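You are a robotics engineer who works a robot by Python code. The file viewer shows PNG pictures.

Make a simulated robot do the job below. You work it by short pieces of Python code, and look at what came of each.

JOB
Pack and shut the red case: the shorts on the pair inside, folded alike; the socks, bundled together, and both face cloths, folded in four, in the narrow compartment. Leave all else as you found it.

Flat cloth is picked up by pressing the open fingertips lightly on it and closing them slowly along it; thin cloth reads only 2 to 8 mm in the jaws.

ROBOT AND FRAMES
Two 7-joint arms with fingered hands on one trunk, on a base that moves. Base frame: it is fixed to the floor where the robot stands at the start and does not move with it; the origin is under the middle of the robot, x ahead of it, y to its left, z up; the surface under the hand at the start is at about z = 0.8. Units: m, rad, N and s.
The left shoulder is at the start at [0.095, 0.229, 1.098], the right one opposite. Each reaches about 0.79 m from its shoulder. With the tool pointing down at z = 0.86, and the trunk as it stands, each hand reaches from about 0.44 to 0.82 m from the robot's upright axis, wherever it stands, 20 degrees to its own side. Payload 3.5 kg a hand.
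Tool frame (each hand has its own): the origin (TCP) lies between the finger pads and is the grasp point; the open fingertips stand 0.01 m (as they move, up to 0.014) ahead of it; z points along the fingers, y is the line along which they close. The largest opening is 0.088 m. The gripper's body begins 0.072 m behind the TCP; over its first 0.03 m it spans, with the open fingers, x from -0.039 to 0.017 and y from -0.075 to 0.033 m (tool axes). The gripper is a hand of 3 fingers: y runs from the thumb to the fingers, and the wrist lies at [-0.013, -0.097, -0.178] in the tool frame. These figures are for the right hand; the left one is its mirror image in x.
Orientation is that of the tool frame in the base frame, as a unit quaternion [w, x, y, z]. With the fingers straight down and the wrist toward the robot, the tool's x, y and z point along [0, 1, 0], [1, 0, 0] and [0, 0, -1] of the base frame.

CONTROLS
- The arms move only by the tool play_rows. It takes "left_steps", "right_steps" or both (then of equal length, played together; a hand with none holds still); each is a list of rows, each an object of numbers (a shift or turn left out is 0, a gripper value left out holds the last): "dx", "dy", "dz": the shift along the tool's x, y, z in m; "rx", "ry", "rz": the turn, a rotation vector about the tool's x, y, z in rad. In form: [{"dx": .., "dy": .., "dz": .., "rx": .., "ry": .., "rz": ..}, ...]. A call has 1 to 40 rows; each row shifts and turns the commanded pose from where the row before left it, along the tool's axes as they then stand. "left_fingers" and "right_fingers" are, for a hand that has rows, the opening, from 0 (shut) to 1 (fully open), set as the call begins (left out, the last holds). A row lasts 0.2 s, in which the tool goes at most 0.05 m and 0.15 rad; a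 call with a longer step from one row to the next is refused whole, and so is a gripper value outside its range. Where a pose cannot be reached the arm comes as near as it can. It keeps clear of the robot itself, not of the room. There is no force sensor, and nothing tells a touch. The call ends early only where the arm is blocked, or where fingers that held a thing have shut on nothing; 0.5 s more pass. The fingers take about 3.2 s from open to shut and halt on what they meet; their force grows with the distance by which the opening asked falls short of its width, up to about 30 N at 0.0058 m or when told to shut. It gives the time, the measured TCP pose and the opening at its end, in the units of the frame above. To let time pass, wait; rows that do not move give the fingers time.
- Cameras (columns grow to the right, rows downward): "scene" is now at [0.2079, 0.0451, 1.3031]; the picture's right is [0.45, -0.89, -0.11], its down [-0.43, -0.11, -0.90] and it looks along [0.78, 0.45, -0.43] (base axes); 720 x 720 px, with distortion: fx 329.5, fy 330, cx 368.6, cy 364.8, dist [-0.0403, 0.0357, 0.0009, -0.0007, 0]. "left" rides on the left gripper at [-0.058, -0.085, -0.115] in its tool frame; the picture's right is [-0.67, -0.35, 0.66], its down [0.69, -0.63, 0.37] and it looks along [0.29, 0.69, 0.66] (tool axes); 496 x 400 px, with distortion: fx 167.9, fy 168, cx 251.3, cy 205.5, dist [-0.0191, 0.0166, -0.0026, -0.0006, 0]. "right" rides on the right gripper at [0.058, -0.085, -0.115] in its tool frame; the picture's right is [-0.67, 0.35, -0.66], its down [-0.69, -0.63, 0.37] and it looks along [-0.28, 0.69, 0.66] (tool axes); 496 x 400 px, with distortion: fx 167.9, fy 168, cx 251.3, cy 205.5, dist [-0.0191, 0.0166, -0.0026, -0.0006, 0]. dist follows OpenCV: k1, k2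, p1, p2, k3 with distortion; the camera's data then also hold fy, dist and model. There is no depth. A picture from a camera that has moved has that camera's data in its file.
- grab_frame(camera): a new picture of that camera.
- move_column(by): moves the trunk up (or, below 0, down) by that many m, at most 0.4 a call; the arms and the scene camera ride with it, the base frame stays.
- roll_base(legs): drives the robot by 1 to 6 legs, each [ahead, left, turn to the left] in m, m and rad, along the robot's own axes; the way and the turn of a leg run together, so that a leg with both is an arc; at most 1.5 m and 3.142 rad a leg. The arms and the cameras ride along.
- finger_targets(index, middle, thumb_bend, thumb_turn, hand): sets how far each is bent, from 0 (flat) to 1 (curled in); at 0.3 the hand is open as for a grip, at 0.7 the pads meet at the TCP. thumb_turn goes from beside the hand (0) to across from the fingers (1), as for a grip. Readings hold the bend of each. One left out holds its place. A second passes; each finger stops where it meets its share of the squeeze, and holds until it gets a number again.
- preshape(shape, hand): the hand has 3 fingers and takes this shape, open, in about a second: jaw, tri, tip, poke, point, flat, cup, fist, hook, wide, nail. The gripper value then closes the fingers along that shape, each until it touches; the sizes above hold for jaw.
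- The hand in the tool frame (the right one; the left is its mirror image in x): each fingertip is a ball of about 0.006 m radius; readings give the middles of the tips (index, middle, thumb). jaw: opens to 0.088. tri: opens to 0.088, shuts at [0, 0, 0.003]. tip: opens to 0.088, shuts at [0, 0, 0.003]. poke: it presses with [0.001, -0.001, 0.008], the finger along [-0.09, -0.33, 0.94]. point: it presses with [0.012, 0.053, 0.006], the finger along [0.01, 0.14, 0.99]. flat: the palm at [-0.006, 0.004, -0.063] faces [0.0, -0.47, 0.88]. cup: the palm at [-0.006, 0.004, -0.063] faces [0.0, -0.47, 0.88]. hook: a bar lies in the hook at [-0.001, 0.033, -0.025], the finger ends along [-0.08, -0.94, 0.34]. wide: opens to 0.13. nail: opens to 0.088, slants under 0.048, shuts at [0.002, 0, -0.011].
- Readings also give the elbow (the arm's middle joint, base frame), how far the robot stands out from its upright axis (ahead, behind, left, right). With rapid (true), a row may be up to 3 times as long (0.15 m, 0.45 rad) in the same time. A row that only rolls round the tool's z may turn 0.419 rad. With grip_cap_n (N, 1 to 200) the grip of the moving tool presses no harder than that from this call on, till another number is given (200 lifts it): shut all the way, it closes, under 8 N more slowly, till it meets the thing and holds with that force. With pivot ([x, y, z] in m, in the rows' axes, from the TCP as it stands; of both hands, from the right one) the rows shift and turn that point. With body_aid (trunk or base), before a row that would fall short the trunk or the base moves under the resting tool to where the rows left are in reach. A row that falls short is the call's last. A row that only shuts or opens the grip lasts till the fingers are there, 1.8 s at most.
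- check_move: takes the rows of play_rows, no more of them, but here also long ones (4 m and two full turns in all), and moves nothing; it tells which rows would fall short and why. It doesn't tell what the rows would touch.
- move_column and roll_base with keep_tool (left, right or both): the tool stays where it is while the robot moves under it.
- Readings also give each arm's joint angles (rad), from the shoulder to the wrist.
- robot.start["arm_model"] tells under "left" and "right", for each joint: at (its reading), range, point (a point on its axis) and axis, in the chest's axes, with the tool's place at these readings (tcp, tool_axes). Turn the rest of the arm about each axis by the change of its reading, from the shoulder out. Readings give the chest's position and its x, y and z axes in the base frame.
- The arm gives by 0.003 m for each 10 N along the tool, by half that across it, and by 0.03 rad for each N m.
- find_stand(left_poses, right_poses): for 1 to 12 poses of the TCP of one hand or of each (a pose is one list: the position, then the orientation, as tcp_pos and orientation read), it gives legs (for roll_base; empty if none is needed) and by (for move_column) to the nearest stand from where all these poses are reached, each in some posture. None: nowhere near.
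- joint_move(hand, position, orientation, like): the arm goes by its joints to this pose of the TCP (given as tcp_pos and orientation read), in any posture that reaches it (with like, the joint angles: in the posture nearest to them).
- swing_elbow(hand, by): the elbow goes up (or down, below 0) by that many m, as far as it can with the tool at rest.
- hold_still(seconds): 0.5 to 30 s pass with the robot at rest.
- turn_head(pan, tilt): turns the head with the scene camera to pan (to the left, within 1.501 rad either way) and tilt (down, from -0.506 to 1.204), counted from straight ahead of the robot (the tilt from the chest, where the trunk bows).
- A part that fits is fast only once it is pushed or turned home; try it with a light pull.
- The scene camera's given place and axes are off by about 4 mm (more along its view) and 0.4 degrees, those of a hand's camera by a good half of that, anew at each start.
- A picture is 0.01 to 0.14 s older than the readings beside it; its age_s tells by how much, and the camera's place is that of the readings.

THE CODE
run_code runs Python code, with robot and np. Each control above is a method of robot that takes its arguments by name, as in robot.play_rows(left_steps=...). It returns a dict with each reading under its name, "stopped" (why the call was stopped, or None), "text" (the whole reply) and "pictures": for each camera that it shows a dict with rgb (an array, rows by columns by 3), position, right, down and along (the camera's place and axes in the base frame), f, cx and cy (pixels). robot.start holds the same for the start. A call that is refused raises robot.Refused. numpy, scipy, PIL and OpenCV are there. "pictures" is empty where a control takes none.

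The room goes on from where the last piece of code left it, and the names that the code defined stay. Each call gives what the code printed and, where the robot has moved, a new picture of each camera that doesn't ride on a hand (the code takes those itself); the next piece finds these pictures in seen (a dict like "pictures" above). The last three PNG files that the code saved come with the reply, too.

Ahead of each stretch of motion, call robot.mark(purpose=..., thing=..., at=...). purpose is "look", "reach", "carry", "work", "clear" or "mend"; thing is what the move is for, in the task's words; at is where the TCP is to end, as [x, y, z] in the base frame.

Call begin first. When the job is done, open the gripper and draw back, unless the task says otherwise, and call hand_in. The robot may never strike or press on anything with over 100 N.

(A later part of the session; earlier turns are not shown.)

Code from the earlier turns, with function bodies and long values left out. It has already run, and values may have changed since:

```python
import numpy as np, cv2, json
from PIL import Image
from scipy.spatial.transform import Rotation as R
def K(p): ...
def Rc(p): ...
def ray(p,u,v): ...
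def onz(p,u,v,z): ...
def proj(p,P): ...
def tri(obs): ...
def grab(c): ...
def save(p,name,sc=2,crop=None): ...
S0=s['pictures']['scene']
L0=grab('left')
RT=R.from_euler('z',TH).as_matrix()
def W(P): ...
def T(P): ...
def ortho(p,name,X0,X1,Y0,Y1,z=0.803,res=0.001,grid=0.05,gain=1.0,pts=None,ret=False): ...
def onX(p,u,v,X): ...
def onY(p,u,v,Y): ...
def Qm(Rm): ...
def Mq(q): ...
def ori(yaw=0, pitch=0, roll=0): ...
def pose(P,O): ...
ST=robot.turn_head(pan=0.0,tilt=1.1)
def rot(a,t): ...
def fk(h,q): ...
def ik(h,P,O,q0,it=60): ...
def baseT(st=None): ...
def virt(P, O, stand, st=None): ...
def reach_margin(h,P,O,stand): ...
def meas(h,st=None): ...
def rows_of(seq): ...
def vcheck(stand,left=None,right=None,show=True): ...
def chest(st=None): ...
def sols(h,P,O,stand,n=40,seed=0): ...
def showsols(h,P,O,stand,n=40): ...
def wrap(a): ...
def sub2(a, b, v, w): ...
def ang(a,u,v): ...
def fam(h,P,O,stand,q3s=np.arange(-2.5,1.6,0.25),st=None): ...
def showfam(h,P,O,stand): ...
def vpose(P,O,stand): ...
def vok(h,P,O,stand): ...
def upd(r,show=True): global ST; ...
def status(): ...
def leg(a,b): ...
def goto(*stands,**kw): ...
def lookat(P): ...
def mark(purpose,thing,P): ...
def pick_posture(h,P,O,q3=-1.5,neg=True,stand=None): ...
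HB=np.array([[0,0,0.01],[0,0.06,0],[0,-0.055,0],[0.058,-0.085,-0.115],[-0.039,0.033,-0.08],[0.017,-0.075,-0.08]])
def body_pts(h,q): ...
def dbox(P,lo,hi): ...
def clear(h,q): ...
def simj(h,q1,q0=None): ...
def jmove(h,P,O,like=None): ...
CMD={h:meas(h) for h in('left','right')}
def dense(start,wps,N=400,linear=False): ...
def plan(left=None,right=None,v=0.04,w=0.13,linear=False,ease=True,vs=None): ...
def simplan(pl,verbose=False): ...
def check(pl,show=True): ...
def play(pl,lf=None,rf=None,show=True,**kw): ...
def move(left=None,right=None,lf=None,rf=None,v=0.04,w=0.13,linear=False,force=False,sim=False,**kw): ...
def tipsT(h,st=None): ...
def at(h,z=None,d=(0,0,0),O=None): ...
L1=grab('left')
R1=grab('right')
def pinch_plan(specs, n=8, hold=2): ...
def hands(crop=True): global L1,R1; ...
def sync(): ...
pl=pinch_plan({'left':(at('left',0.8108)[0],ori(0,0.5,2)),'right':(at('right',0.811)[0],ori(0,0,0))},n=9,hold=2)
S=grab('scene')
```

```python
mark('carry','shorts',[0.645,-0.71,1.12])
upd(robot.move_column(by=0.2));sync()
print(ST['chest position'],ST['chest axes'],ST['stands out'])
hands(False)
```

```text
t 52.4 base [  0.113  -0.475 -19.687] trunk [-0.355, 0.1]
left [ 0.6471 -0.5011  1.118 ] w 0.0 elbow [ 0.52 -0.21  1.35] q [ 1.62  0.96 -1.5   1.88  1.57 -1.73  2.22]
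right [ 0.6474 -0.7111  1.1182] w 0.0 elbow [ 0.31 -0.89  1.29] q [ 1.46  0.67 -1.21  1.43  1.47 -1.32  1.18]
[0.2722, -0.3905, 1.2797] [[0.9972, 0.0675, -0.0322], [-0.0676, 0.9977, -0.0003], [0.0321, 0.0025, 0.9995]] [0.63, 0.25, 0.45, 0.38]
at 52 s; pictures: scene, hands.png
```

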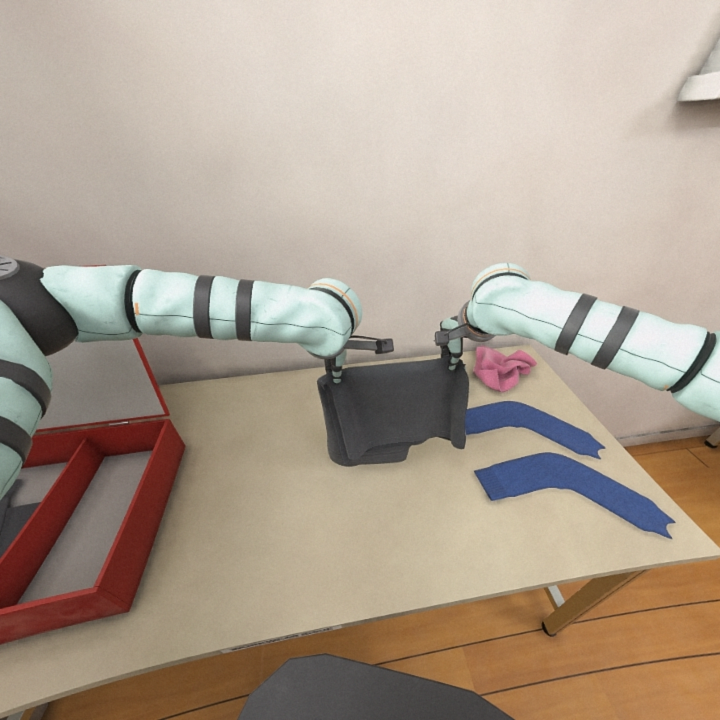

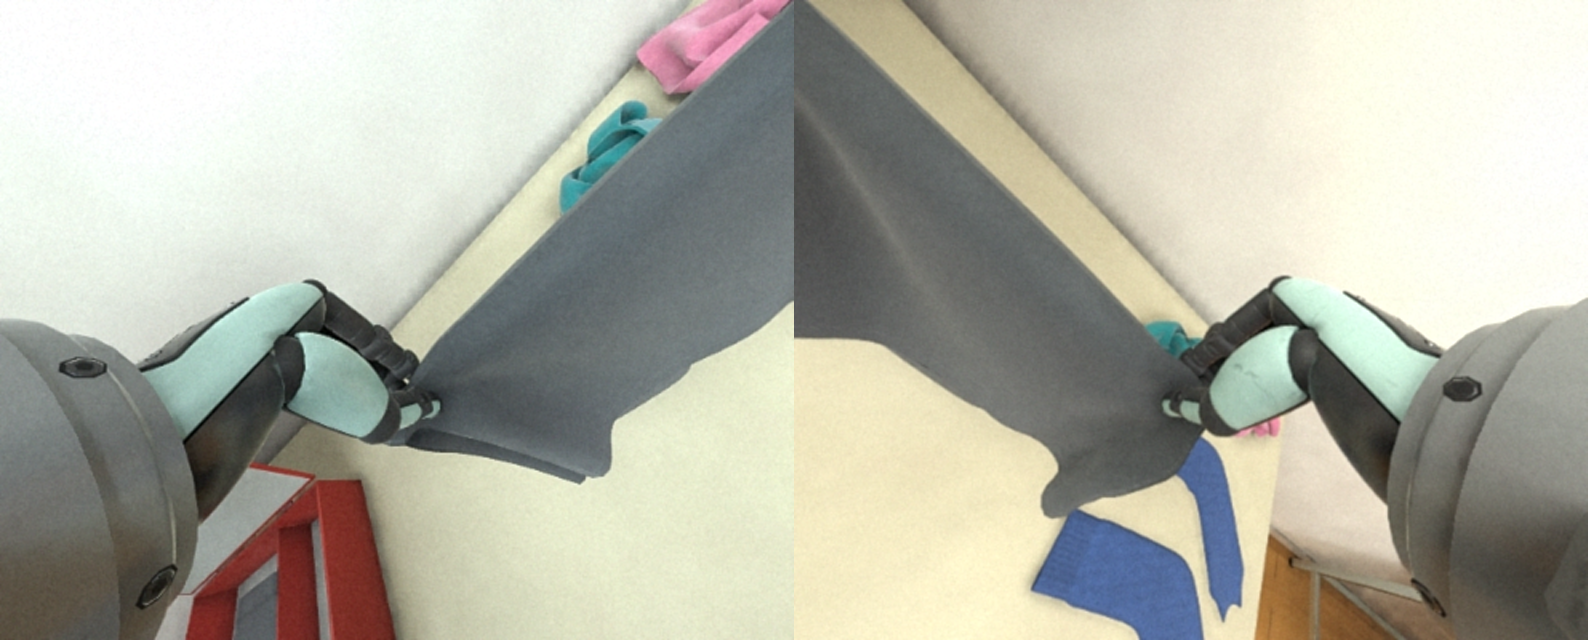

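```python
VS=[None]
def body_pts(h,q):
    c,Rch=chest();p,o,pts,_=fk(h,q);hb=HB*([1,1,1] if h=='right' else [-1,1,1])
    arm=np.array([pts[3]+(pts[5]-pts[3])*t for t in np.linspace(0,1,7)]+[pts[1]+(pts[3]-pts[1])*t for t in (0.3,0.6,0.8)]+[(pts[5]+p)/2])
    A,B=T((p+hb@o.T)@Rch.T+c),T(arm@Rch.T+c)
    if VS[0] is not None:
        b=baseT();s_=VS[0];Rr=R.from_euler('z',s_[2]-b[2]).as_matrix()
        f=lambda P:(P-[b[0],b[1],0])@Rr.T+[s_[0],s_[1],0]
        A,B=f(A),f(B)
    return A,B
poses={'left':[([0.68,0.40,1.21],ori(0,15,10)),([0.74,0.40,1.07],ori(0,15,10)),([0.62,0.40,0.96],ori(0,10,10)),([0.505,0.40,0.865],ori(0,-5,10))],
'right':[([0.68,0.19,1.21],ori(0,15,5)),([0.74,0.19,1.07],ori(0,15,5)),([0.62,0.19,0.96],ori(0,10,5)),([0.505,0.19,0.865],ori(0,-5,5))]}
for sd in [(0.12,0.0,0),(0.12,0.04,0),(0.11,0.0,np.radians(12)),(0.11,0.04,np.radians(15))]:
    VS[0]=sd;print(sd)
    for h,q3 in(('left',-0.5),('right',-0.9)):
        for P,O in poses[h]:
            q=pick_posture(h,P,O,q3,stand=sd)
            if q is None: print('  ',h,P,'none');continue
            print('  ',h,q.round(2),clear(h,q),body_pts(h,q)[1][0].round(2))
VS[0]=None
```

```text
(0.12, 0.0, 0)
   left [ 0.87  1.33 -0.5   1.74  1.32 -1.4   0.96] {'lid': 0.106, 'case': 0.281, 'wall': -0.064, 'tab': 0.421} [0.29 0.5  1.27]
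   left [ 0.74  0.99 -0.5   1.44  0.94 -1.13  0.77] {'lid': 0.023, 'case': 0.146, 'wall': -0.02, 'tab': 0.293} [0.33 0.46 1.18]
   left [ 0.33  1.11 -0.5   1.79  0.75 -1.06  1.  ] {'lid': 0.12, 'case': 0.057, 'wall': -0.058, 'tab': 0.189} [0.23 0.5  1.15]
   left [ 0.08  1.1  -0.5   1.88  0.79 -1.13  0.99] {'lid': 0.232, 'case': -0.01, 'wall': -0.061, 'tab': 0.108} [0.18 0.5  1.13]
   right [ 1.67 -0.09 -0.9   0.88  0.98 -1.68  1.72] {'lid': 0.106, 'case': 0.3, 'wall': 0.242, 'tab': 0.433} [ 0.42 -0.09  1.29]
   right [0.74, 0.19, 1.07] none
   right [ 1.03 -0.28 -0.9   0.9   0.34 -1.47  1.71] {'lid': 0.12, 'case': 0.103, 'wall': 0.242, 'tab': 0.188} [ 0.36 -0.09  1.12]
   right [ 0.68 -0.36 -0.9   1.02  0.29 -1.58  1.69] {'lid': 0.232, 'case': -0.01, 'wall': 0.242, 'tab': 0.107} [ 0.3  -0.09  1.06]
(0.12, 0.04, 0)
   left [ 0.91  1.24 -0.5   1.8   1.29 -1.53  1.08] {'lid': 0.106, 'case': 0.281, 'wall': -0.09, 'tab': 0.409} [0.31 0.53 1.26]
   left [ 0.75  0.92 -0.5   1.5   0.88 -1.23  0.87] {'lid': 0.023, 'case': 0.146, 'wall': -0.045, 'tab': 0.293} [0.34 0.48 1.17]
   left [ 0.35  1.02 -0.5   1.84  0.71 -1.2   1.07] {'lid': 0.12, 'case': 0.057, 'wall': -0.082, 'tab': 0.189} [0.24 0.52 1.13]
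   left [ 0.1   0.99 -0.5   1.93  0.75 -1.28  1.05] {'lid': 0.232, 'case': -0.01, 'wall': -0.084, 'tab': 0.108} [0.18 0.52 1.11]
   right [ 1.57  0.05 -0.9   1.11  1.02 -1.79  1.78] {'lid': 0.106, 'case': 0.3, 'wall': 0.242, 'tab': 0.428} [ 0.44 -0.1   1.28]
   right [ 1.43 -0.16 -0.9   0.61  0.6  -1.22  1.51] {'lid': 0.023, 'case': 0.148, 'wall': 0.242, 'tab': 0.293} [ 0.41 -0.06  1.22]
   right [ 0.93 -0.16 -0.9   1.14  0.37 -1.56  1.69] {'lid': 0.12, 'case': 0.103, 'wall': 0.242, 'tab': 0.188} [ 0.36 -0.09  1.1 ]
   right [ 0.58 -0.24 -0.9   1.23  0.32 -1.66  1.65] {'lid': 0.232, 'case': -0.01, 'wall': 0.242, 'tab': 0.107} [ 0.29 -0.09  1.04]
(0.11, 0.0, np.float64(0.20943951023931956))
   left [ 1.09  0.87 -0.5   1.47  1.2  -1.49  0.76] {'lid': 0.106, 'case': 0.281, 'wall': -0.018, 'tab': 0.382} [0.29 0.46 1.23]
   left [ 1.    0.6  -0.5   1.08  0.86 -1.08  0.49] {'lid': 0.023, 'case': 0.146, 'wall': 0.037, 'tab': 0.293} [0.32 0.4  1.17]
   left [ 0.58  0.74 -0.5   1.53  0.77 -1.13  0.68] {'lid': 0.12, 'case': 0.057, 'wall': -0.005, 'tab': 0.189} [0.21 0.44 1.1 ]
   left [ 0.33  0.77 -0.5   1.67  0.83 -1.27  0.69] {'lid': 0.232, 'case': -0.01, 'wall': -0.009, 'tab': 0.108} [0.15 0.45 1.07]
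   right [ 1.53  0.18 -0.9   1.17  1.06 -1.91  1.91] {'lid': 0.107, 'case': 0.3, 'wall': 0.242, 'tab': 0.426} [ 0.47 -0.11  1.28]
   right [ 1.36  0.02 -0.9   0.75  0.63 -1.38  1.65] {'lid': 0.023, 'case': 0.148, 'wall': 0.242, 'tab': 0.293} [ 0.45 -0.08  1.21]
   right [ 0.95 -0.03 -0.9   1.16  0.45 -1.67  1.86] {'lid': 0.12, 'case': 0.103, 'wall': 0.242, 'tab': 0.188} [ 0.4  -0.11  1.11]
   right [ 0.67 -0.14 -0.9   1.23  0.44 -1.74  1.87] {'lid': 0.232, 'case': -0.01, 'wall': 0.242, 'tab': 0.107} [ 0.34 -0.11  1.05]
(0.11, 0.04, np.float64(0.2617993877991494))
   left [ 1.14  0.71 -0.5   1.46  1.12 -1.57  0.81] {'lid': 0.106, 'case': 0.281, 'wall': -0.031, 'tab': 0.372} [0.3  0.47 1.22]
   left [ 1.04  0.46 -0.5   1.06  0.77 -1.12  0.54] {'lid': 0.023, 'case': 0.146, 'wall': 0.024, 'tab': 0.293} [0.32 0.42 1.17]
   left [ 0.61  0.57 -0.5   1.53  0.69 -1.23  0.69] {'lid': 0.12, 'case': 0.057, 'wall': -0.012, 'tab': 0.189} [0.22 0.45 1.08]
   left [ 0.36  0.6  -0.5   1.68  0.75 -1.39  0.7 ] {'lid': 0.232, 'case': -0.01, 'wall': -0.014, 'tab': 0.108} [0.15 0.45 1.05]
   right [ 1.44  0.38 -0.9   1.42  1.17 -2.04  2.01] {'lid': 0.106, 'case': 0.3, 'wall': 0.242, 'tab': 0.417} [ 0.5  -0.11  1.27]
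   right [ 1.22  0.25 -0.9   1.11  0.7  -1.56  1.74] {'lid': 0.023, 'case': 0.148, 'wall': 0.242, 'tab': 0.293} [ 0.48 -0.1   1.19]
   right [ 0.86  0.15 -0.9   1.42  0.52 -1.78  1.91] {'lid': 0.12, 'case': 0.103, 'wall': 0.242, 'tab': 0.188} [ 0.42 -0.11  1.09]
   right [ 0.58  0.03 -0.9   1.46  0.51 -1.84  1.92] {'lid': 0.232, 'case': -0.01, 'wall': 0.242, 'tab': 0.107} [ 0.35 -0.11  1.03]
at 52 s; pictures: none, as the robot has not moved
```

```python
for sd in [(0.11,0.02,np.radians(15)),(0.10,0.0,np.radians(25)),(0.10,-0.05,np.radians(18))]:
    VS[0]=sd;print(sd)
    for h,q3 in(('left',-0.3),('left',0.0),('right',-0.9)):
        for P,O in poses[h]:
            q=pick_posture(h,P,O,q3,stand=sd)
            if q is None: print('  ',h,P,'none');continue
            print('  ',h,q.round(2),clear(h,q),body_pts(h,q)[1][0].round(2))
VS[0]=None
```

```text
(0.11, 0.02, np.float64(0.2617993877991494))
   left [ 1.07  0.61 -0.3   1.43  1.05 -1.65  0.68] {'lid': 0.107, 'case': 0.268, 'wall': 0.005, 'tab': 0.347} [0.31 0.43 1.2 ]
   left [ 1.01  0.4  -0.3   1.02  0.71 -1.14  0.38] {'lid': 0.023, 'case': 0.146, 'wall': 0.049, 'tab': 0.293} [0.32 0.38 1.15]
   left [ 0.56  0.46 -0.3   1.5   0.67 -1.25  0.49] {'lid': 0.12, 'case': 0.057, 'wall': 0.032, 'tab': 0.189} [0.21 0.41 1.06]
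   left [ 0.3   0.48 -0.3   1.65  0.73 -1.43  0.5 ] {'lid': 0.232, 'case': -0.01, 'wall': 0.035, 'tab': 0.108} [0.14 0.4  1.03]
   left [ 1.04  0.37  0.    1.42  0.87 -1.79  0.51] {'lid': 0.106, 'case': 0.231, 'wall': 0.049, 'tab': 0.315} [0.33 0.38 1.17]
   left [ 0.98  0.24  0.    1.02  0.54 -1.2   0.21] {'lid': 0.023, 'case': 0.146, 'wall': 0.049, 'tab': 0.288} [0.33 0.35 1.14]
   left [ 0.52  0.2   0.    1.5   0.55 -1.34  0.22] {'lid': 0.12, 'case': 0.057, 'wall': 0.049, 'tab': 0.183} [0.22 0.34 1.03]
   left [ 0.26  0.18  0.    1.64  0.58 -1.52  0.21] {'lid': 0.232, 'case': -0.01, 'wall': 0.049, 'tab': 0.108} [0.15 0.33 1.  ]
   right [ 1.47  0.32 -0.9   1.34  1.13 -2.01  1.99] {'lid': 0.106, 'case': 0.3, 'wall': 0.242, 'tab': 0.42} [ 0.49 -0.11  1.27]
   right [ 1.26  0.18 -0.9   1.    0.67 -1.52  1.73] {'lid': 0.023, 'case': 0.148, 'wall': 0.242, 'tab': 0.293} [ 0.47 -0.09  1.2 ]
   right [ 0.89  0.09 -0.9   1.33  0.5  -1.76  1.91] {'lid': 0.12, 'case': 0.103, 'wall': 0.242, 'tab': 0.188} [ 0.42 -0.11  1.09]
   right [ 0.61 -0.03 -0.9   1.38  0.49 -1.81  1.92] {'lid': 0.232, 'case': -0.01, 'wall': 0.242, 'tab': 0.107} [ 0.35 -0.11  1.04]
(0.1, 0.0, np.float64(0.4363323129985824))
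   left [ 1.26  0.36 -0.3   1.06  0.94 -1.45  0.42] {'lid': 0.107, 'case': 0.281, 'wall': 0.049, 'tab': 0.375} [0.29 0.38 1.22]
   left [0.74, 0.4, 1.07] none
   left [ 0.76  0.26 -0.3   1.18  0.64 -1.12  0.25] {'lid': 0.12, 'case': 0.057, 'wall': 0.049, 'tab': 0.189} [0.21 0.36 1.08]
   left [ 0.49  0.29 -0.3   1.38  0.69 -1.36  0.28] {'lid': 0.232, 'case': -0.01, 'wall': 0.049, 'tab': 0.108} [0.14 0.35 1.03]
   left [ 1.24  0.2   0.    1.06  0.74 -1.54  0.28] {'lid': 0.106, 'case': 0.281, 'wall': 0.049, 'tab': 0.357} [0.3  0.34 1.21]
   left [0.74, 0.4, 1.07] none
   left [ 0.73  0.07  0.    1.17  0.5  -1.19  0.03] {'lid': 0.12, 'case': 0.057, 'wall': 0.049, 'tab': 0.189} [0.22 0.31 1.07]
   left [ 0.46  0.05  0.    1.38  0.52 -1.43  0.03] {'lid': 0.232, 'case': -0.01, 'wall': 0.049, 'tab': 0.108} [0.15 0.29 1.02]
   right [ 1.42  0.49 -0.9   1.44  1.21 -2.12  2.12] {'lid': 0.106, 'case': 0.3, 'wall': 0.242, 'tab': 0.42} [ 0.52 -0.11  1.27]
   right [ 1.2   0.38 -0.9   1.15  0.74 -1.64  1.85] {'lid': 0.023, 'case': 0.148, 'wall': 0.242, 'tab': 0.293} [ 0.5  -0.11  1.19]
   right [ 0.88  0.26 -0.9   1.42  0.61 -1.86  2.06] {'lid': 0.12, 'case': 0.103, 'wall': 0.242, 'tab': 0.188} [ 0.45 -0.12  1.1 ]
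   right [ 0.64  0.12 -0.9   1.44  0.6  -1.89  2.1 ] {'lid': 0.232, 'case': -0.01, 'wall': 0.242, 'tab': 0.107} [ 0.39 -0.12  1.04]
(0.1, -0.05, np.float64(0.3141592653589793))
   left [ 1.16  0.62 -0.3   1.15  1.08 -1.44  0.41] {'lid': 0.107, 'case': 0.281, 'wall': 0.049, 'tab': 0.373} [0.29 0.37 1.22]
   left [ 1.21  0.38 -0.3   0.54  0.86 -0.87 -0.  ] {'lid': 0.023, 'case': 0.146, 'wall': 0.049, 'tab': 0.293} [0.32 0.31 1.21]
   left [ 0.68  0.51 -0.3   1.24  0.79 -1.08  0.26] {'lid': 0.12, 'case': 0.057, 'wall': 0.049, 'tab': 0.189} [0.21 0.36 1.09]
   left [ 0.42  0.55 -0.3   1.42  0.84 -1.28  0.31] {'lid': 0.232, 'case': -0.01, 'wall': 0.049, 'tab': 0.108} [0.14 0.36 1.05]
   left [ 1.14  0.44  0.    1.14  0.89 -1.57  0.29] {'lid': 0.107, 'case': 0.271, 'wall': 0.049, 'tab': 0.349} [0.3  0.34 1.2 ]
   left [ 1.2   0.3   0.    0.54  0.65 -0.92 -0.09] {'lid': 0.023, 'case': 0.146, 'wall': 0.049, 'tab': 0.293} [0.33 0.3  1.2 ]
   left [ 0.65  0.31  0.    1.24  0.67 -1.19  0.06] {'lid': 0.12, 'case': 0.057, 'wall': 0.049, 'tab': 0.189} [0.22 0.31 1.07]
   left [ 0.39  0.31  0.    1.42  0.71 -1.4   0.09] {'lid': 0.232, 'case': -0.01, 'wall': 0.049, 'tab': 0.108} [0.15 0.3  1.02]
   right [ 1.57  0.15 -0.9   0.99  1.02 -1.86  1.89] {'lid': 0.107, 'case': 0.3, 'wall': 0.242, 'tab': 0.433} [ 0.46 -0.11  1.29]
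   right [ 1.46 -0.06 -0.9   0.43  0.61 -1.24  1.62] {'lid': 0.023, 'case': 0.148, 'wall': 0.242, 'tab': 0.293} [ 0.43 -0.07  1.24]
   right [ 1.05 -0.05 -0.9   0.98  0.47 -1.62  1.92] {'lid': 0.12, 'case': 0.103, 'wall': 0.242, 'tab': 0.188} [ 0.41 -0.11  1.13]
   right [ 0.8  -0.16 -0.9   1.04  0.49 -1.68  1.96] {'lid': 0.232, 'case': -0.01, 'wall': 0.242, 'tab': 0.107} [ 0.35 -0.12  1.07]
at 52 s; pictures: none, as the robot has not moved
```

```python
SD=(0.105,-0.01,np.radians(18))
def here(P,O,stand):
    p,o=virt(P,O,stand);return (T(p),RT.T@o)
def both(mid,sep,yaw,pitch,rl=0,rr=0):
    u=R.from_euler('z',yaw,degrees=True).apply([0,1,0]);mid=np.array(mid,float)
    return (mid+u*sep/2,ori(yaw,pitch,rl)),(mid-u*sep/2,ori(yaw,pitch,rr))
SEP=0.214
l,r_=both([0.62,0.275,1.215],SEP,0,12,8,4)
l=here(*l,SD);r_=here(*r_,SD);print(l[0],r_[0])
m=both((l[0]+r_[0]+CMD['left'][0]+CMD['right'][0])/4,SEP-0.002,-19,6,5,2)
mark('carry','shorts',[0.62,0.17,1.215])
move([m[0],l],[m[1],r_],v=0.03,sim=True)
VS[0]=SD
qd=pick_posture('left',[0.62,0.382,1.215],ori(0,12,8),0.0,stand=SD);ez=body_pts('left',qd)[1][0][2];VS[0]=None
print(qd,ez)
upd(robot.swing_elbow(hand='left',by=float(ez-ST['left_elbow'][2])))
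VS[0]=SD;print(clear('left',np.array(ST['left_joint angles'])),clear('right',np.array(ST['right_joint angles'])));VS[0]=None
print(ST['stands out'])
```

```text
[ 0.7604 -0.4798  1.215 ] [ 0.6295 -0.6491  1.215 ]
left rows 7 clear {'lid': 0.302, 'case': 0.384, 'wall': 0.253, 'tab': 0.365} err 0.0002 q [ 1.52  1.12 -1.25  1.59  1.46 -1.12  0.93]
right rows 7 clear {'lid': 0.522, 'case': 0.585, 'wall': 0.355, 'tab': 0.366} err 0.0001 q [ 1.78  0.51 -1.35  1.53  1.57 -1.93  2.34]
left [ 0.7599 -0.4787  1.2166] err mm [-0.4  1.1  1.6] rot 0.006 w 0.0 elb [ 0.5  -0.16  1.35] q [ 1.52  1.12 -1.24  1.6   1.47 -1.14  0.94]
right [ 0.6295 -0.6475  1.2168] err mm [-0.   1.7  1.8] rot 0.006 w 0.0 elb [ 0.34 -0.82  1.37] q [ 1.79  0.52 -1.35  1.55  1.58 -1.94  2.35]
[ 1.0069  0.397   0.      1.5596  1.0631 -1.9877  0.6259] 1.1588558147895118
t 56.1 base [  0.113  -0.475 -19.687] trunk [-0.355, 0.1]
left [ 0.7594 -0.4799  1.2155] w 0.0 elbow [ 0.49 -0.29  1.16] q [ 1.    0.4   0.    1.58  1.08 -2.01  0.65]
right [ 0.6292 -0.6487  1.2167] w 0.0 elbow [ 0.34 -0.82  1.38] q [ 1.79  0.52 -1.35  1.55  1.58 -1.94  2.35]
{'lid': 0.17, 'case': 0.242, 'wall': 0.066, 'tab': 0.309} {'lid': 0.17, 'case': 0.306, 'wall': 0.264, 'tab': 0.445}
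[0.64, 0.25, 0.37, 0.32]
at 56 s; pictures: scene
```

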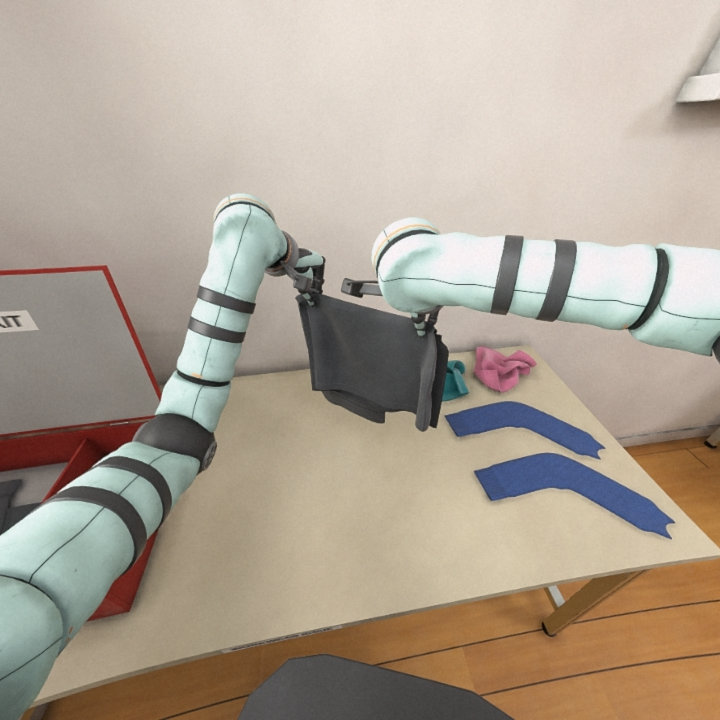

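```python
mark('carry','shorts',[0.62,0.17,1.215])
goto((0.085,-0.245,-1),(0.105,-0.012,18));sync()
lookat([0.62,0.26,0.85])
for h in CMD: print(clear(h,np.array(ST[h+'_joint angles'])))
S=grab('scene');save(S,'a.png',2)
hands(False)
```

```text
t 59.8 base [ 0.102 -0.009 17.67 ] trunk [-0.355, 0.1]
left [0.6208 0.3862 1.215 ] w 0.0 elbow [0.29 0.38 1.16] q [ 1.    0.4  -0.    1.58  1.08 -2.01  0.65]
right [0.62   0.1728 1.2154] w 0.0 elbow [ 0.49 -0.14  1.37] q [ 1.79  0.52 -1.35  1.55  1.58 -1.94  2.35]
{'lid': 0.168, 'case': 0.242, 'wall': 0.065, 'tab': 0.31}
{'lid': 0.169, 'case': 0.305, 'wall': 0.262, 'tab': 0.444}
at 63 s; pictures: scene, a.png, hands.png
```

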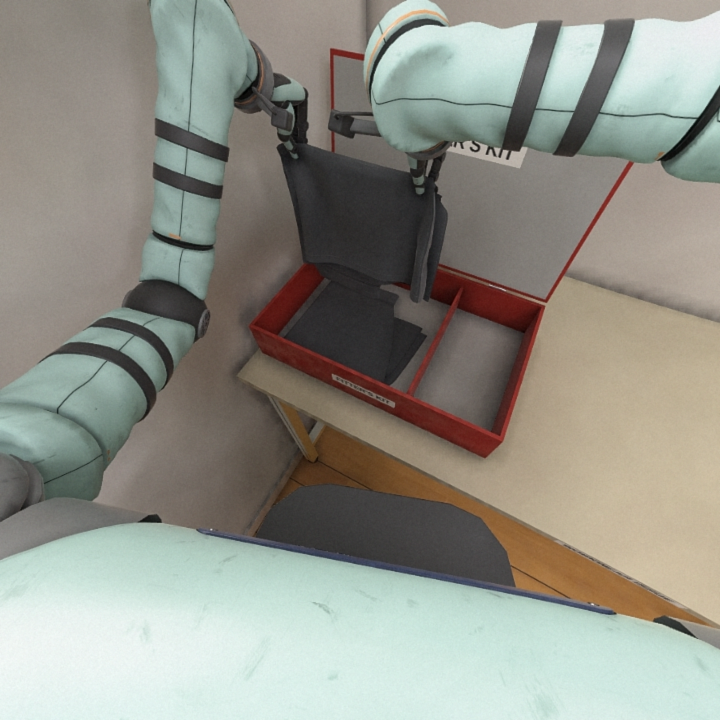

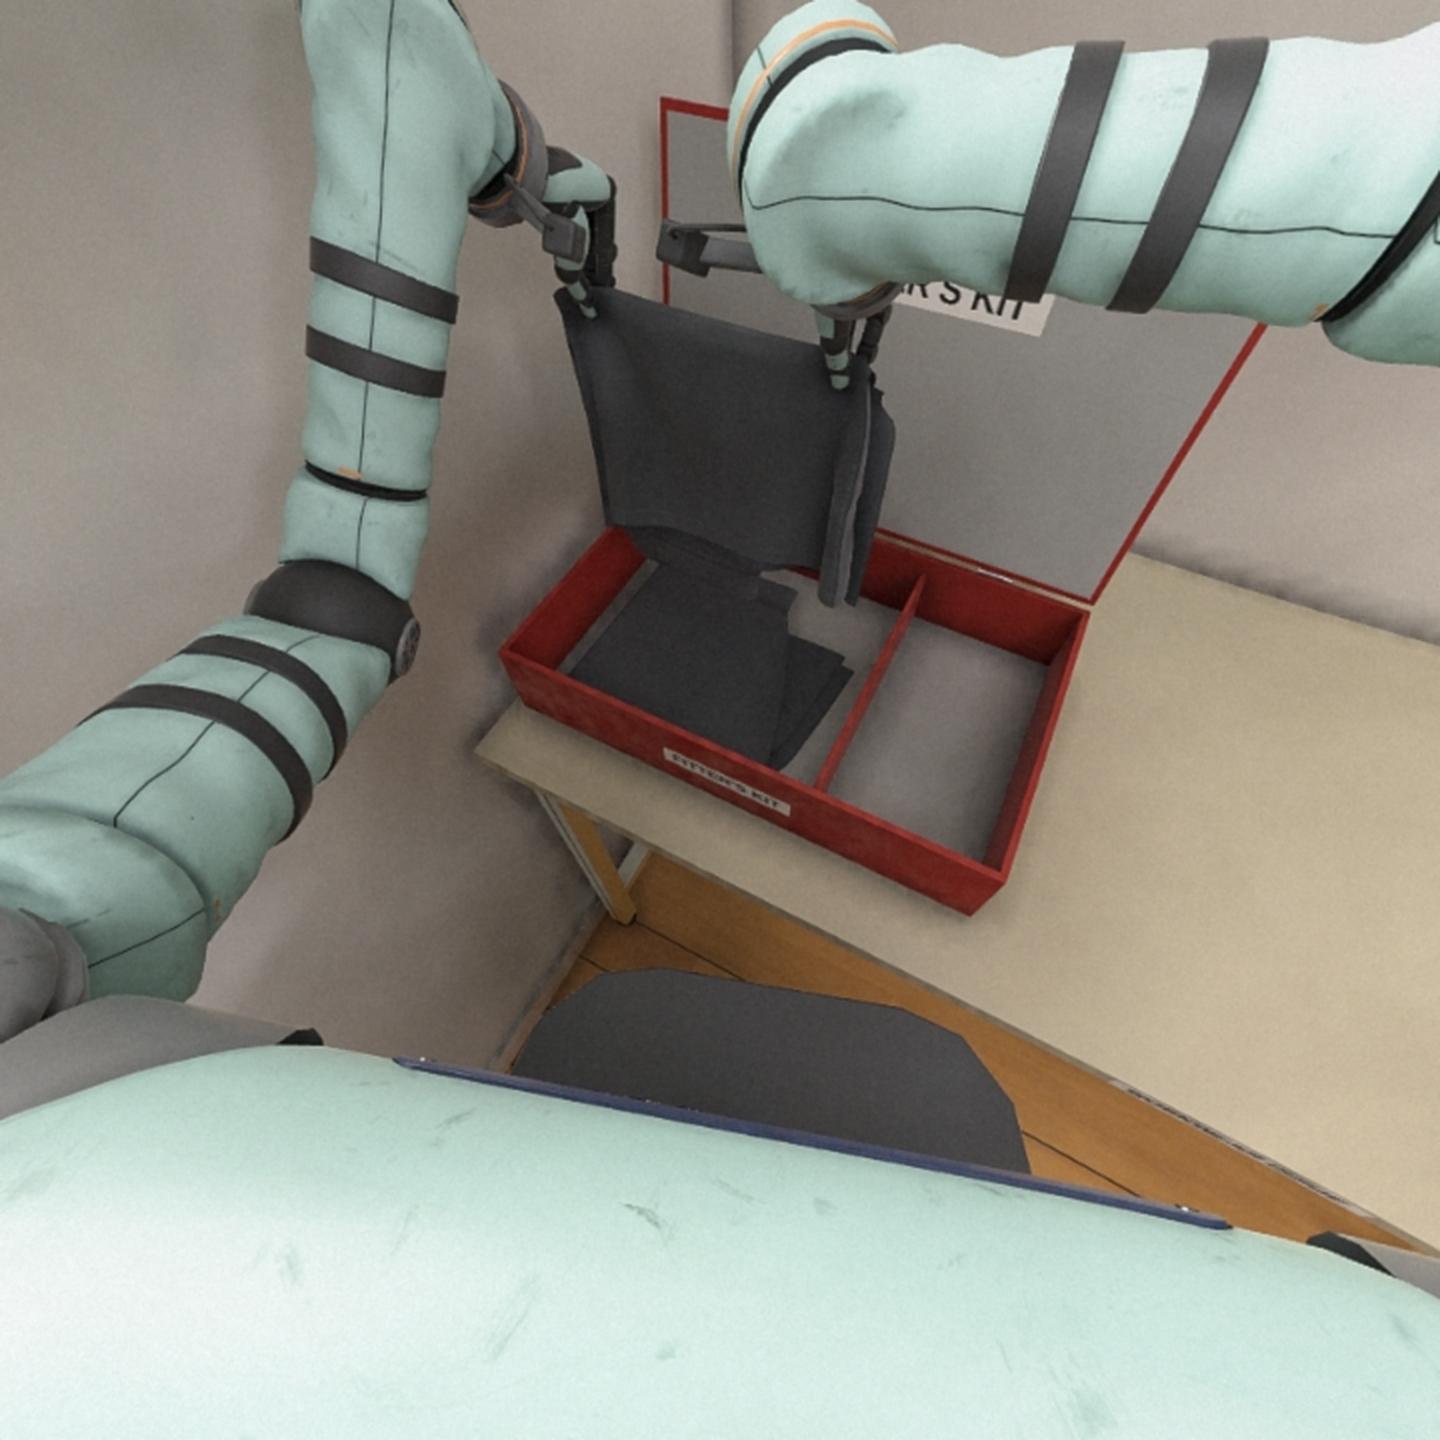

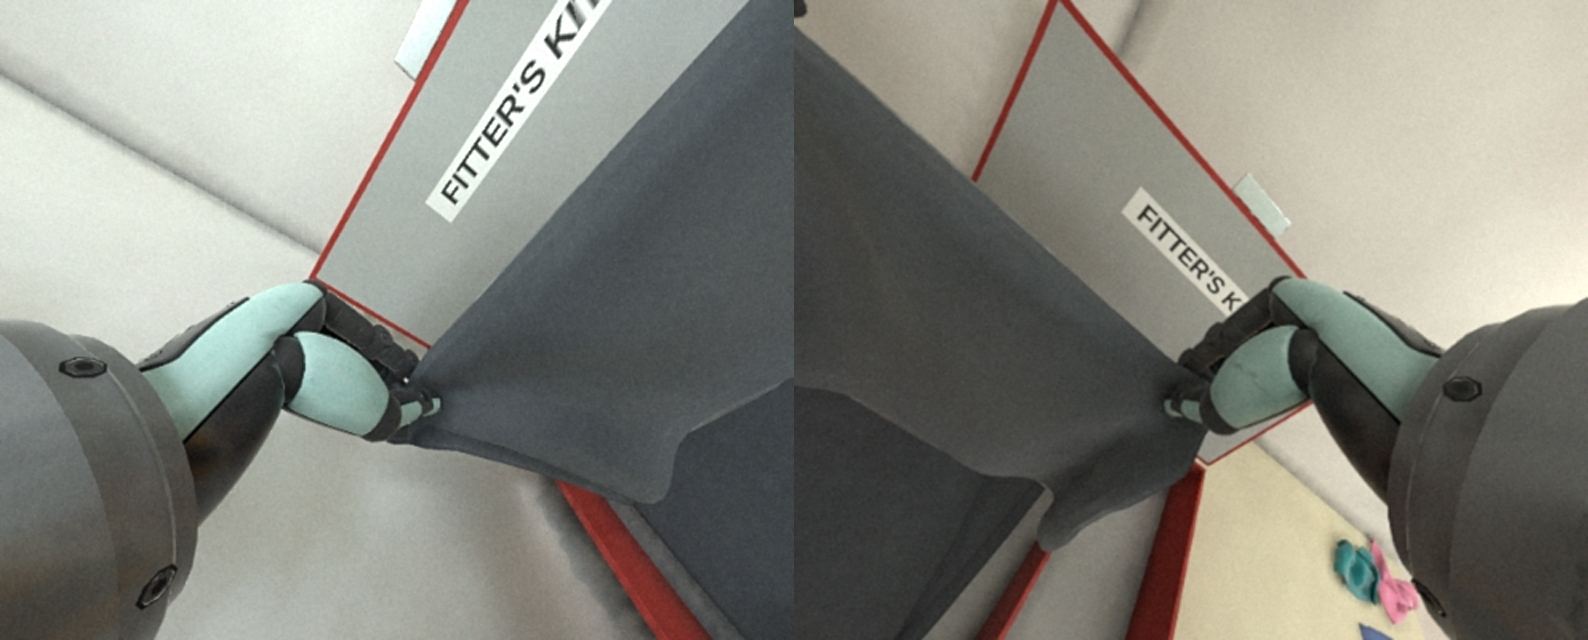

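```python
mark('carry','shorts',[0.51,0.18,0.865])
l=([0.70,0.395,1.14],ori(0,12,8));r_=([0.70,0.177,1.14],ori(0,12,-17))
move([l],[r_],v=0.03,sim=True)
for h in CMD: print(clear(h,np.array(ST[h+'_joint angles'])))
S=grab('scene');save(S,'a.png',4,(240,130,520,410))
hands(False)
```

```text
left rows 5 clear {'lid': 0.073, 'case': 0.217, 'wall': 0.051, 'tab': 0.31} err 0.0002 q [ 1.07  0.37 -0.11  1.12  0.83 -1.46  0.35]
right rows 5 clear {'lid': 0.073, 'case': 0.228, 'wall': 0.214, 'tab': 0.365} err 0.0002 q [ 1.72  0.13 -1.47  0.77  1.44 -1.82  1.85]
left [0.7001 0.3901 1.1409] err mm [ 0.1 -4.9  0.9] rot 0.006 w 0.0 elb [0.31 0.36 1.17] q [ 1.06  0.36 -0.12  1.16  0.84 -1.5   0.38]
right [0.6998 0.1761 1.1405] err mm [-0.2 -0.9  0.5] rot 0.006 w 0.0 elb [ 0.46 -0.05  1.32] q [ 1.72  0.16 -1.46  0.83  1.45 -1.85  1.89]
{'lid': 0.077, 'case': 0.222, 'wall': 0.058, 'tab': 0.32}
{'lid': 0.077, 'case': 0.231, 'wall': 0.217, 'tab': 0.368}
at 65 s; pictures: scene, a.png, hands.png
```

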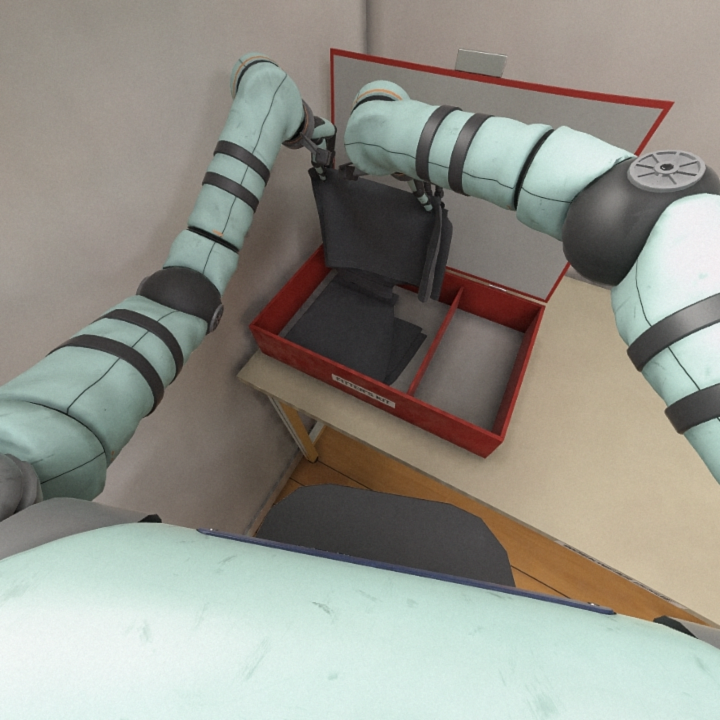

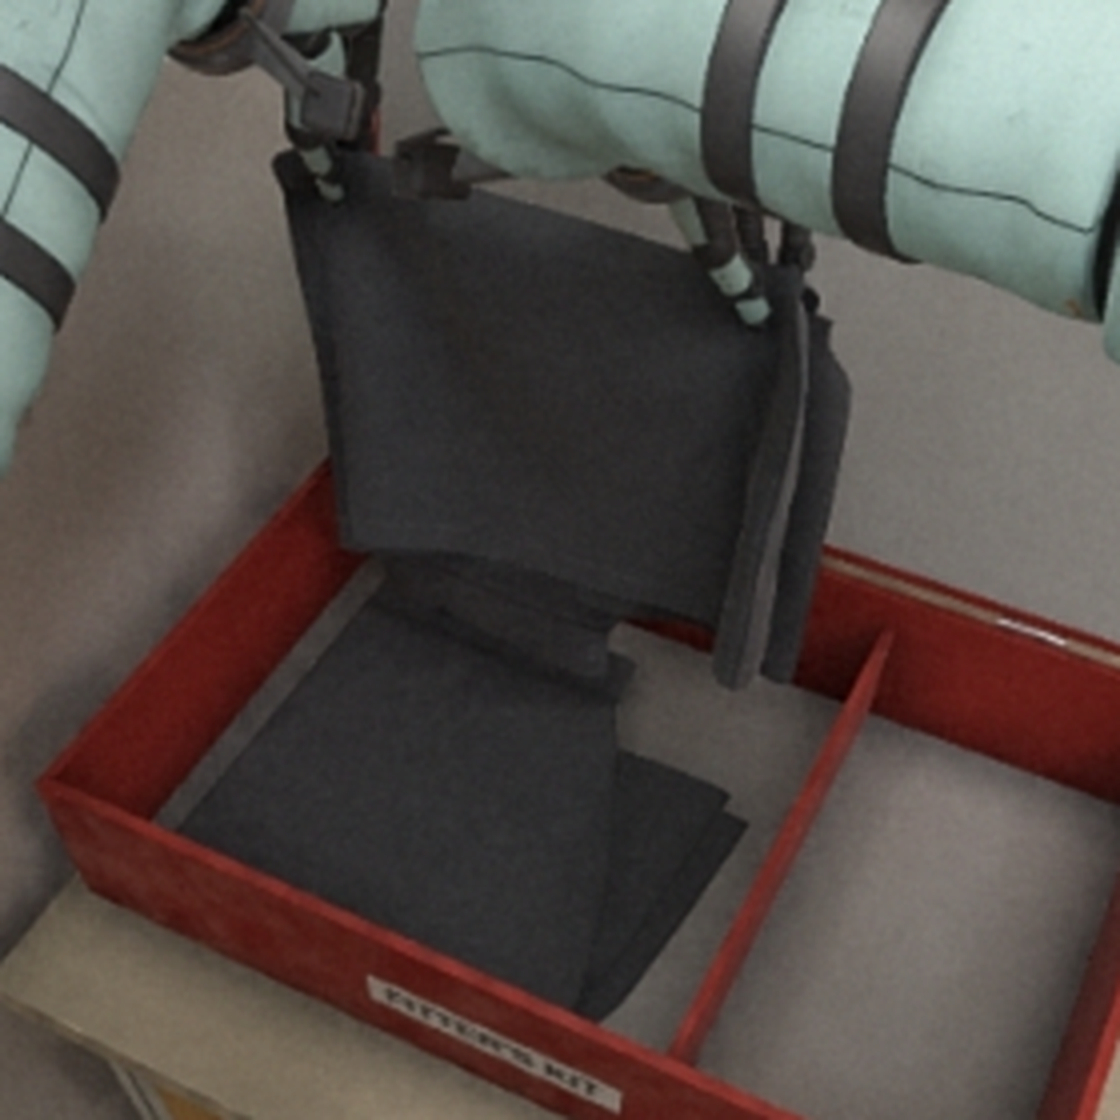

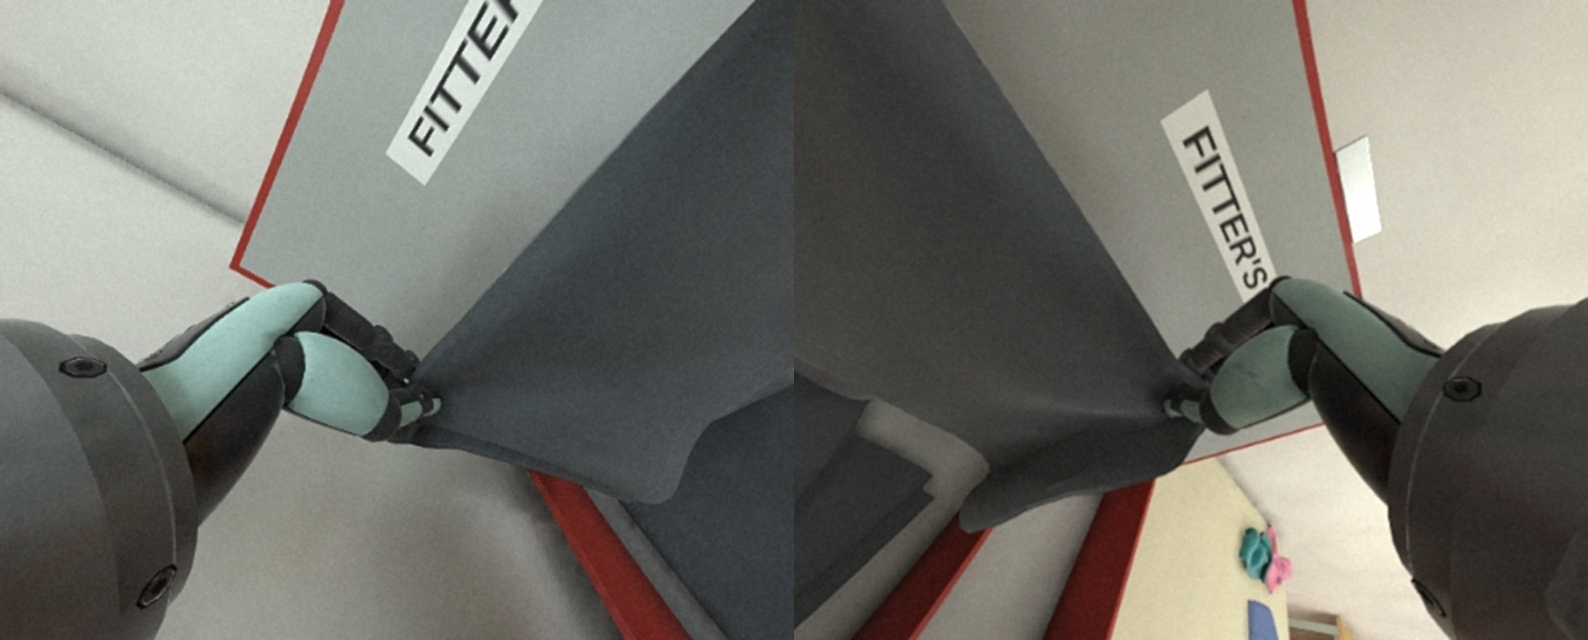

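```python
status();print(ST['stands out'])
hp,ap=body_pts('left',np.array(ST['left_joint angles']));wr=ap[6];print('wrist',wr,'elbow',ap[0])
o=T(S['position'])
for uv in [(231,72),(232,90),(229,110),(298,95),(137,288),(221,315)]:
    d=T(ray(S,*uv));c=wr if uv[1]<200 else ap[0];t=(c-o)@d;print(uv,o+d*t,np.linalg.norm(o+d*t-c))
print('corner',[onX(S,366,10,X) for X in (1.07,1.1)],tri([(S,366,20),(S0,150,150)]))
for P in ([1.08,0.49,1.3],[1.08,0.5,1.3],[1.1,0.51,1.3]): print(proj(S,W(P)),proj(L1,W(P)))
print(T(onz(S,236,375,0.8)),T(onz(S,250,326,0.909)),T(onz(S,275,495,0.0)))
save(S,'a.png',5,(190,30,400,230))
```

```text
t 64.0 base [ 0.102 -0.009 17.67 ] trunk [-0.355, 0.1]
left [0.7001 0.3901 1.1409] w 0.0 elbow [0.31 0.36 1.17] q [ 1.06  0.36 -0.12  1.16  0.84 -1.5   0.38]
right [0.6998 0.1761 1.1405] w 0.0 elbow [ 0.46 -0.05  1.32] q [ 1.72  0.16 -1.46  0.83  1.45 -1.85  1.89]
[0.72, 0.26, 0.36, 0.31]
wrist [0.5658 0.3756 1.2981] elbow [0.3089 0.36   1.1705]
(231, 72) [0.544  0.4076 1.325 ] 0.04717013083142018
(232, 90) [0.5375 0.408  1.3101] 0.04468213060551949
(229, 110) [0.5253 0.4107 1.2934] 0.053824672654081564
(298, 95) [0.5882 0.3473 1.2997] 0.03615052553430529
(137, 288) [0.2899 0.3906 1.203 ] 0.048528991446448434
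(221, 315) [0.3289 0.326  1.149 ] 0.04488241801471898
corner [array([1.07  , 0.5009, 1.2725]), array([1.1   , 0.5167, 1.2657])] (array([0.4559, 0.4464, 1.3797]), [0.023, 0.023])
[[372.749  -12.0651]] [[151.7253 135.3169]]
[[368.4414 -12.6849]] [[150.3645 138.819 ]]
[[368.5989 -15.7711]] [[151.3064 140.2844]]
[0.3695 0.4887 0.8   ] [0.4492 0.4671 0.909 ] [0.2152 0.506  0.    ]
at 65 s; pictures: a.png
```

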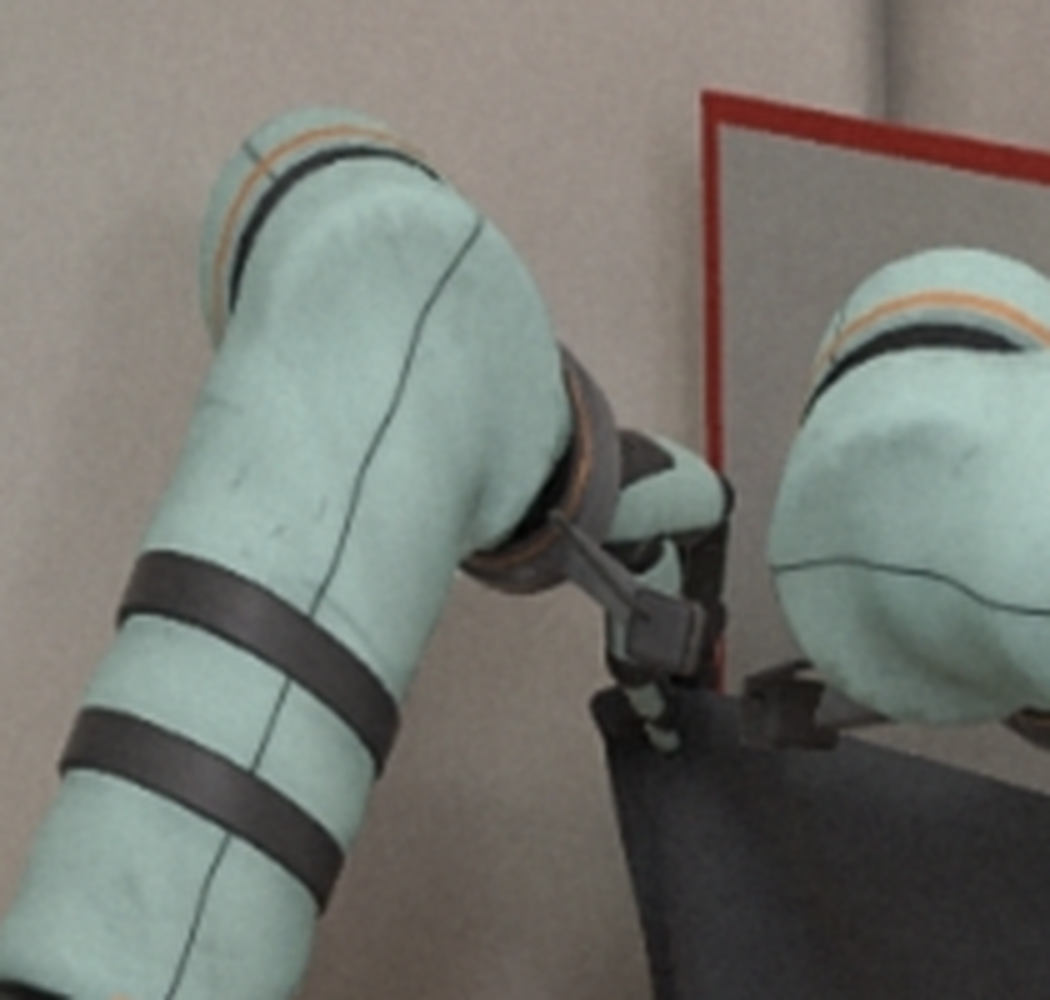

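```python
for nm,o_ in dict(tip=[(S,424,302),(R1,107,332)],hem=[(S,418,286),(R1,121,291)],hemL=[(S,326,267),(L1,413,313)],waistR=[(S,392,297),(R1,40,268)]).items():
    X,e=tri(o_);print(nm,T(X),e)
def enh(p,name,sc,crop,g=2.2):
    a=p['rgb'][crop[1]:crop[3],crop[0]:crop[2]].astype(np.float32);a=cv2.GaussianBlur(a,(0,0),0.6)
    a=cv2.resize(a,None,fx=sc,fy=sc,interpolation=cv2.INTER_CUBIC);Image.fromarray(np.clip(a*g,0,255).astype(np.uint8)).save(name)
enh(S,'a.png',6,(300,160,480,340),2.3)
enh(R1,'b.png',4,(0,200,280,400),2.0)
X,e=tri([(S,397,293),(S0,280,461),(L0,297,222.5)]);print(T(X),e)
X,e=tri([(S,427,335),(S0,326,491),(L0,333,210)]);print(T(X),e)
X,e=tri([(S,421,328),(S0,317,484.5),(L0,331.5,204.5)]);print(T(X),e)
```

```text
tip [0.6377 0.144  0.9625] [0.0012, 0.0012]
hem [0.6683 0.1682 0.9725] [0.0024, 0.0024]
hemL [0.6381 0.3732 0.963 ] [0.0061, 0.0061]
waistR [0.6707 0.229  0.9051] [0.0008, 0.0008]
[0.7594 0.247  0.8197] [0.0064, 0.0049, 0.0041]
[0.6716 0.1326 0.8044] [0.0098, 0.011, 0.0204]
[0.6524 0.1372 0.852 ] [0.0077, 0.0071, 0.0067]
at 65 s; pictures: a.png, b.png
```

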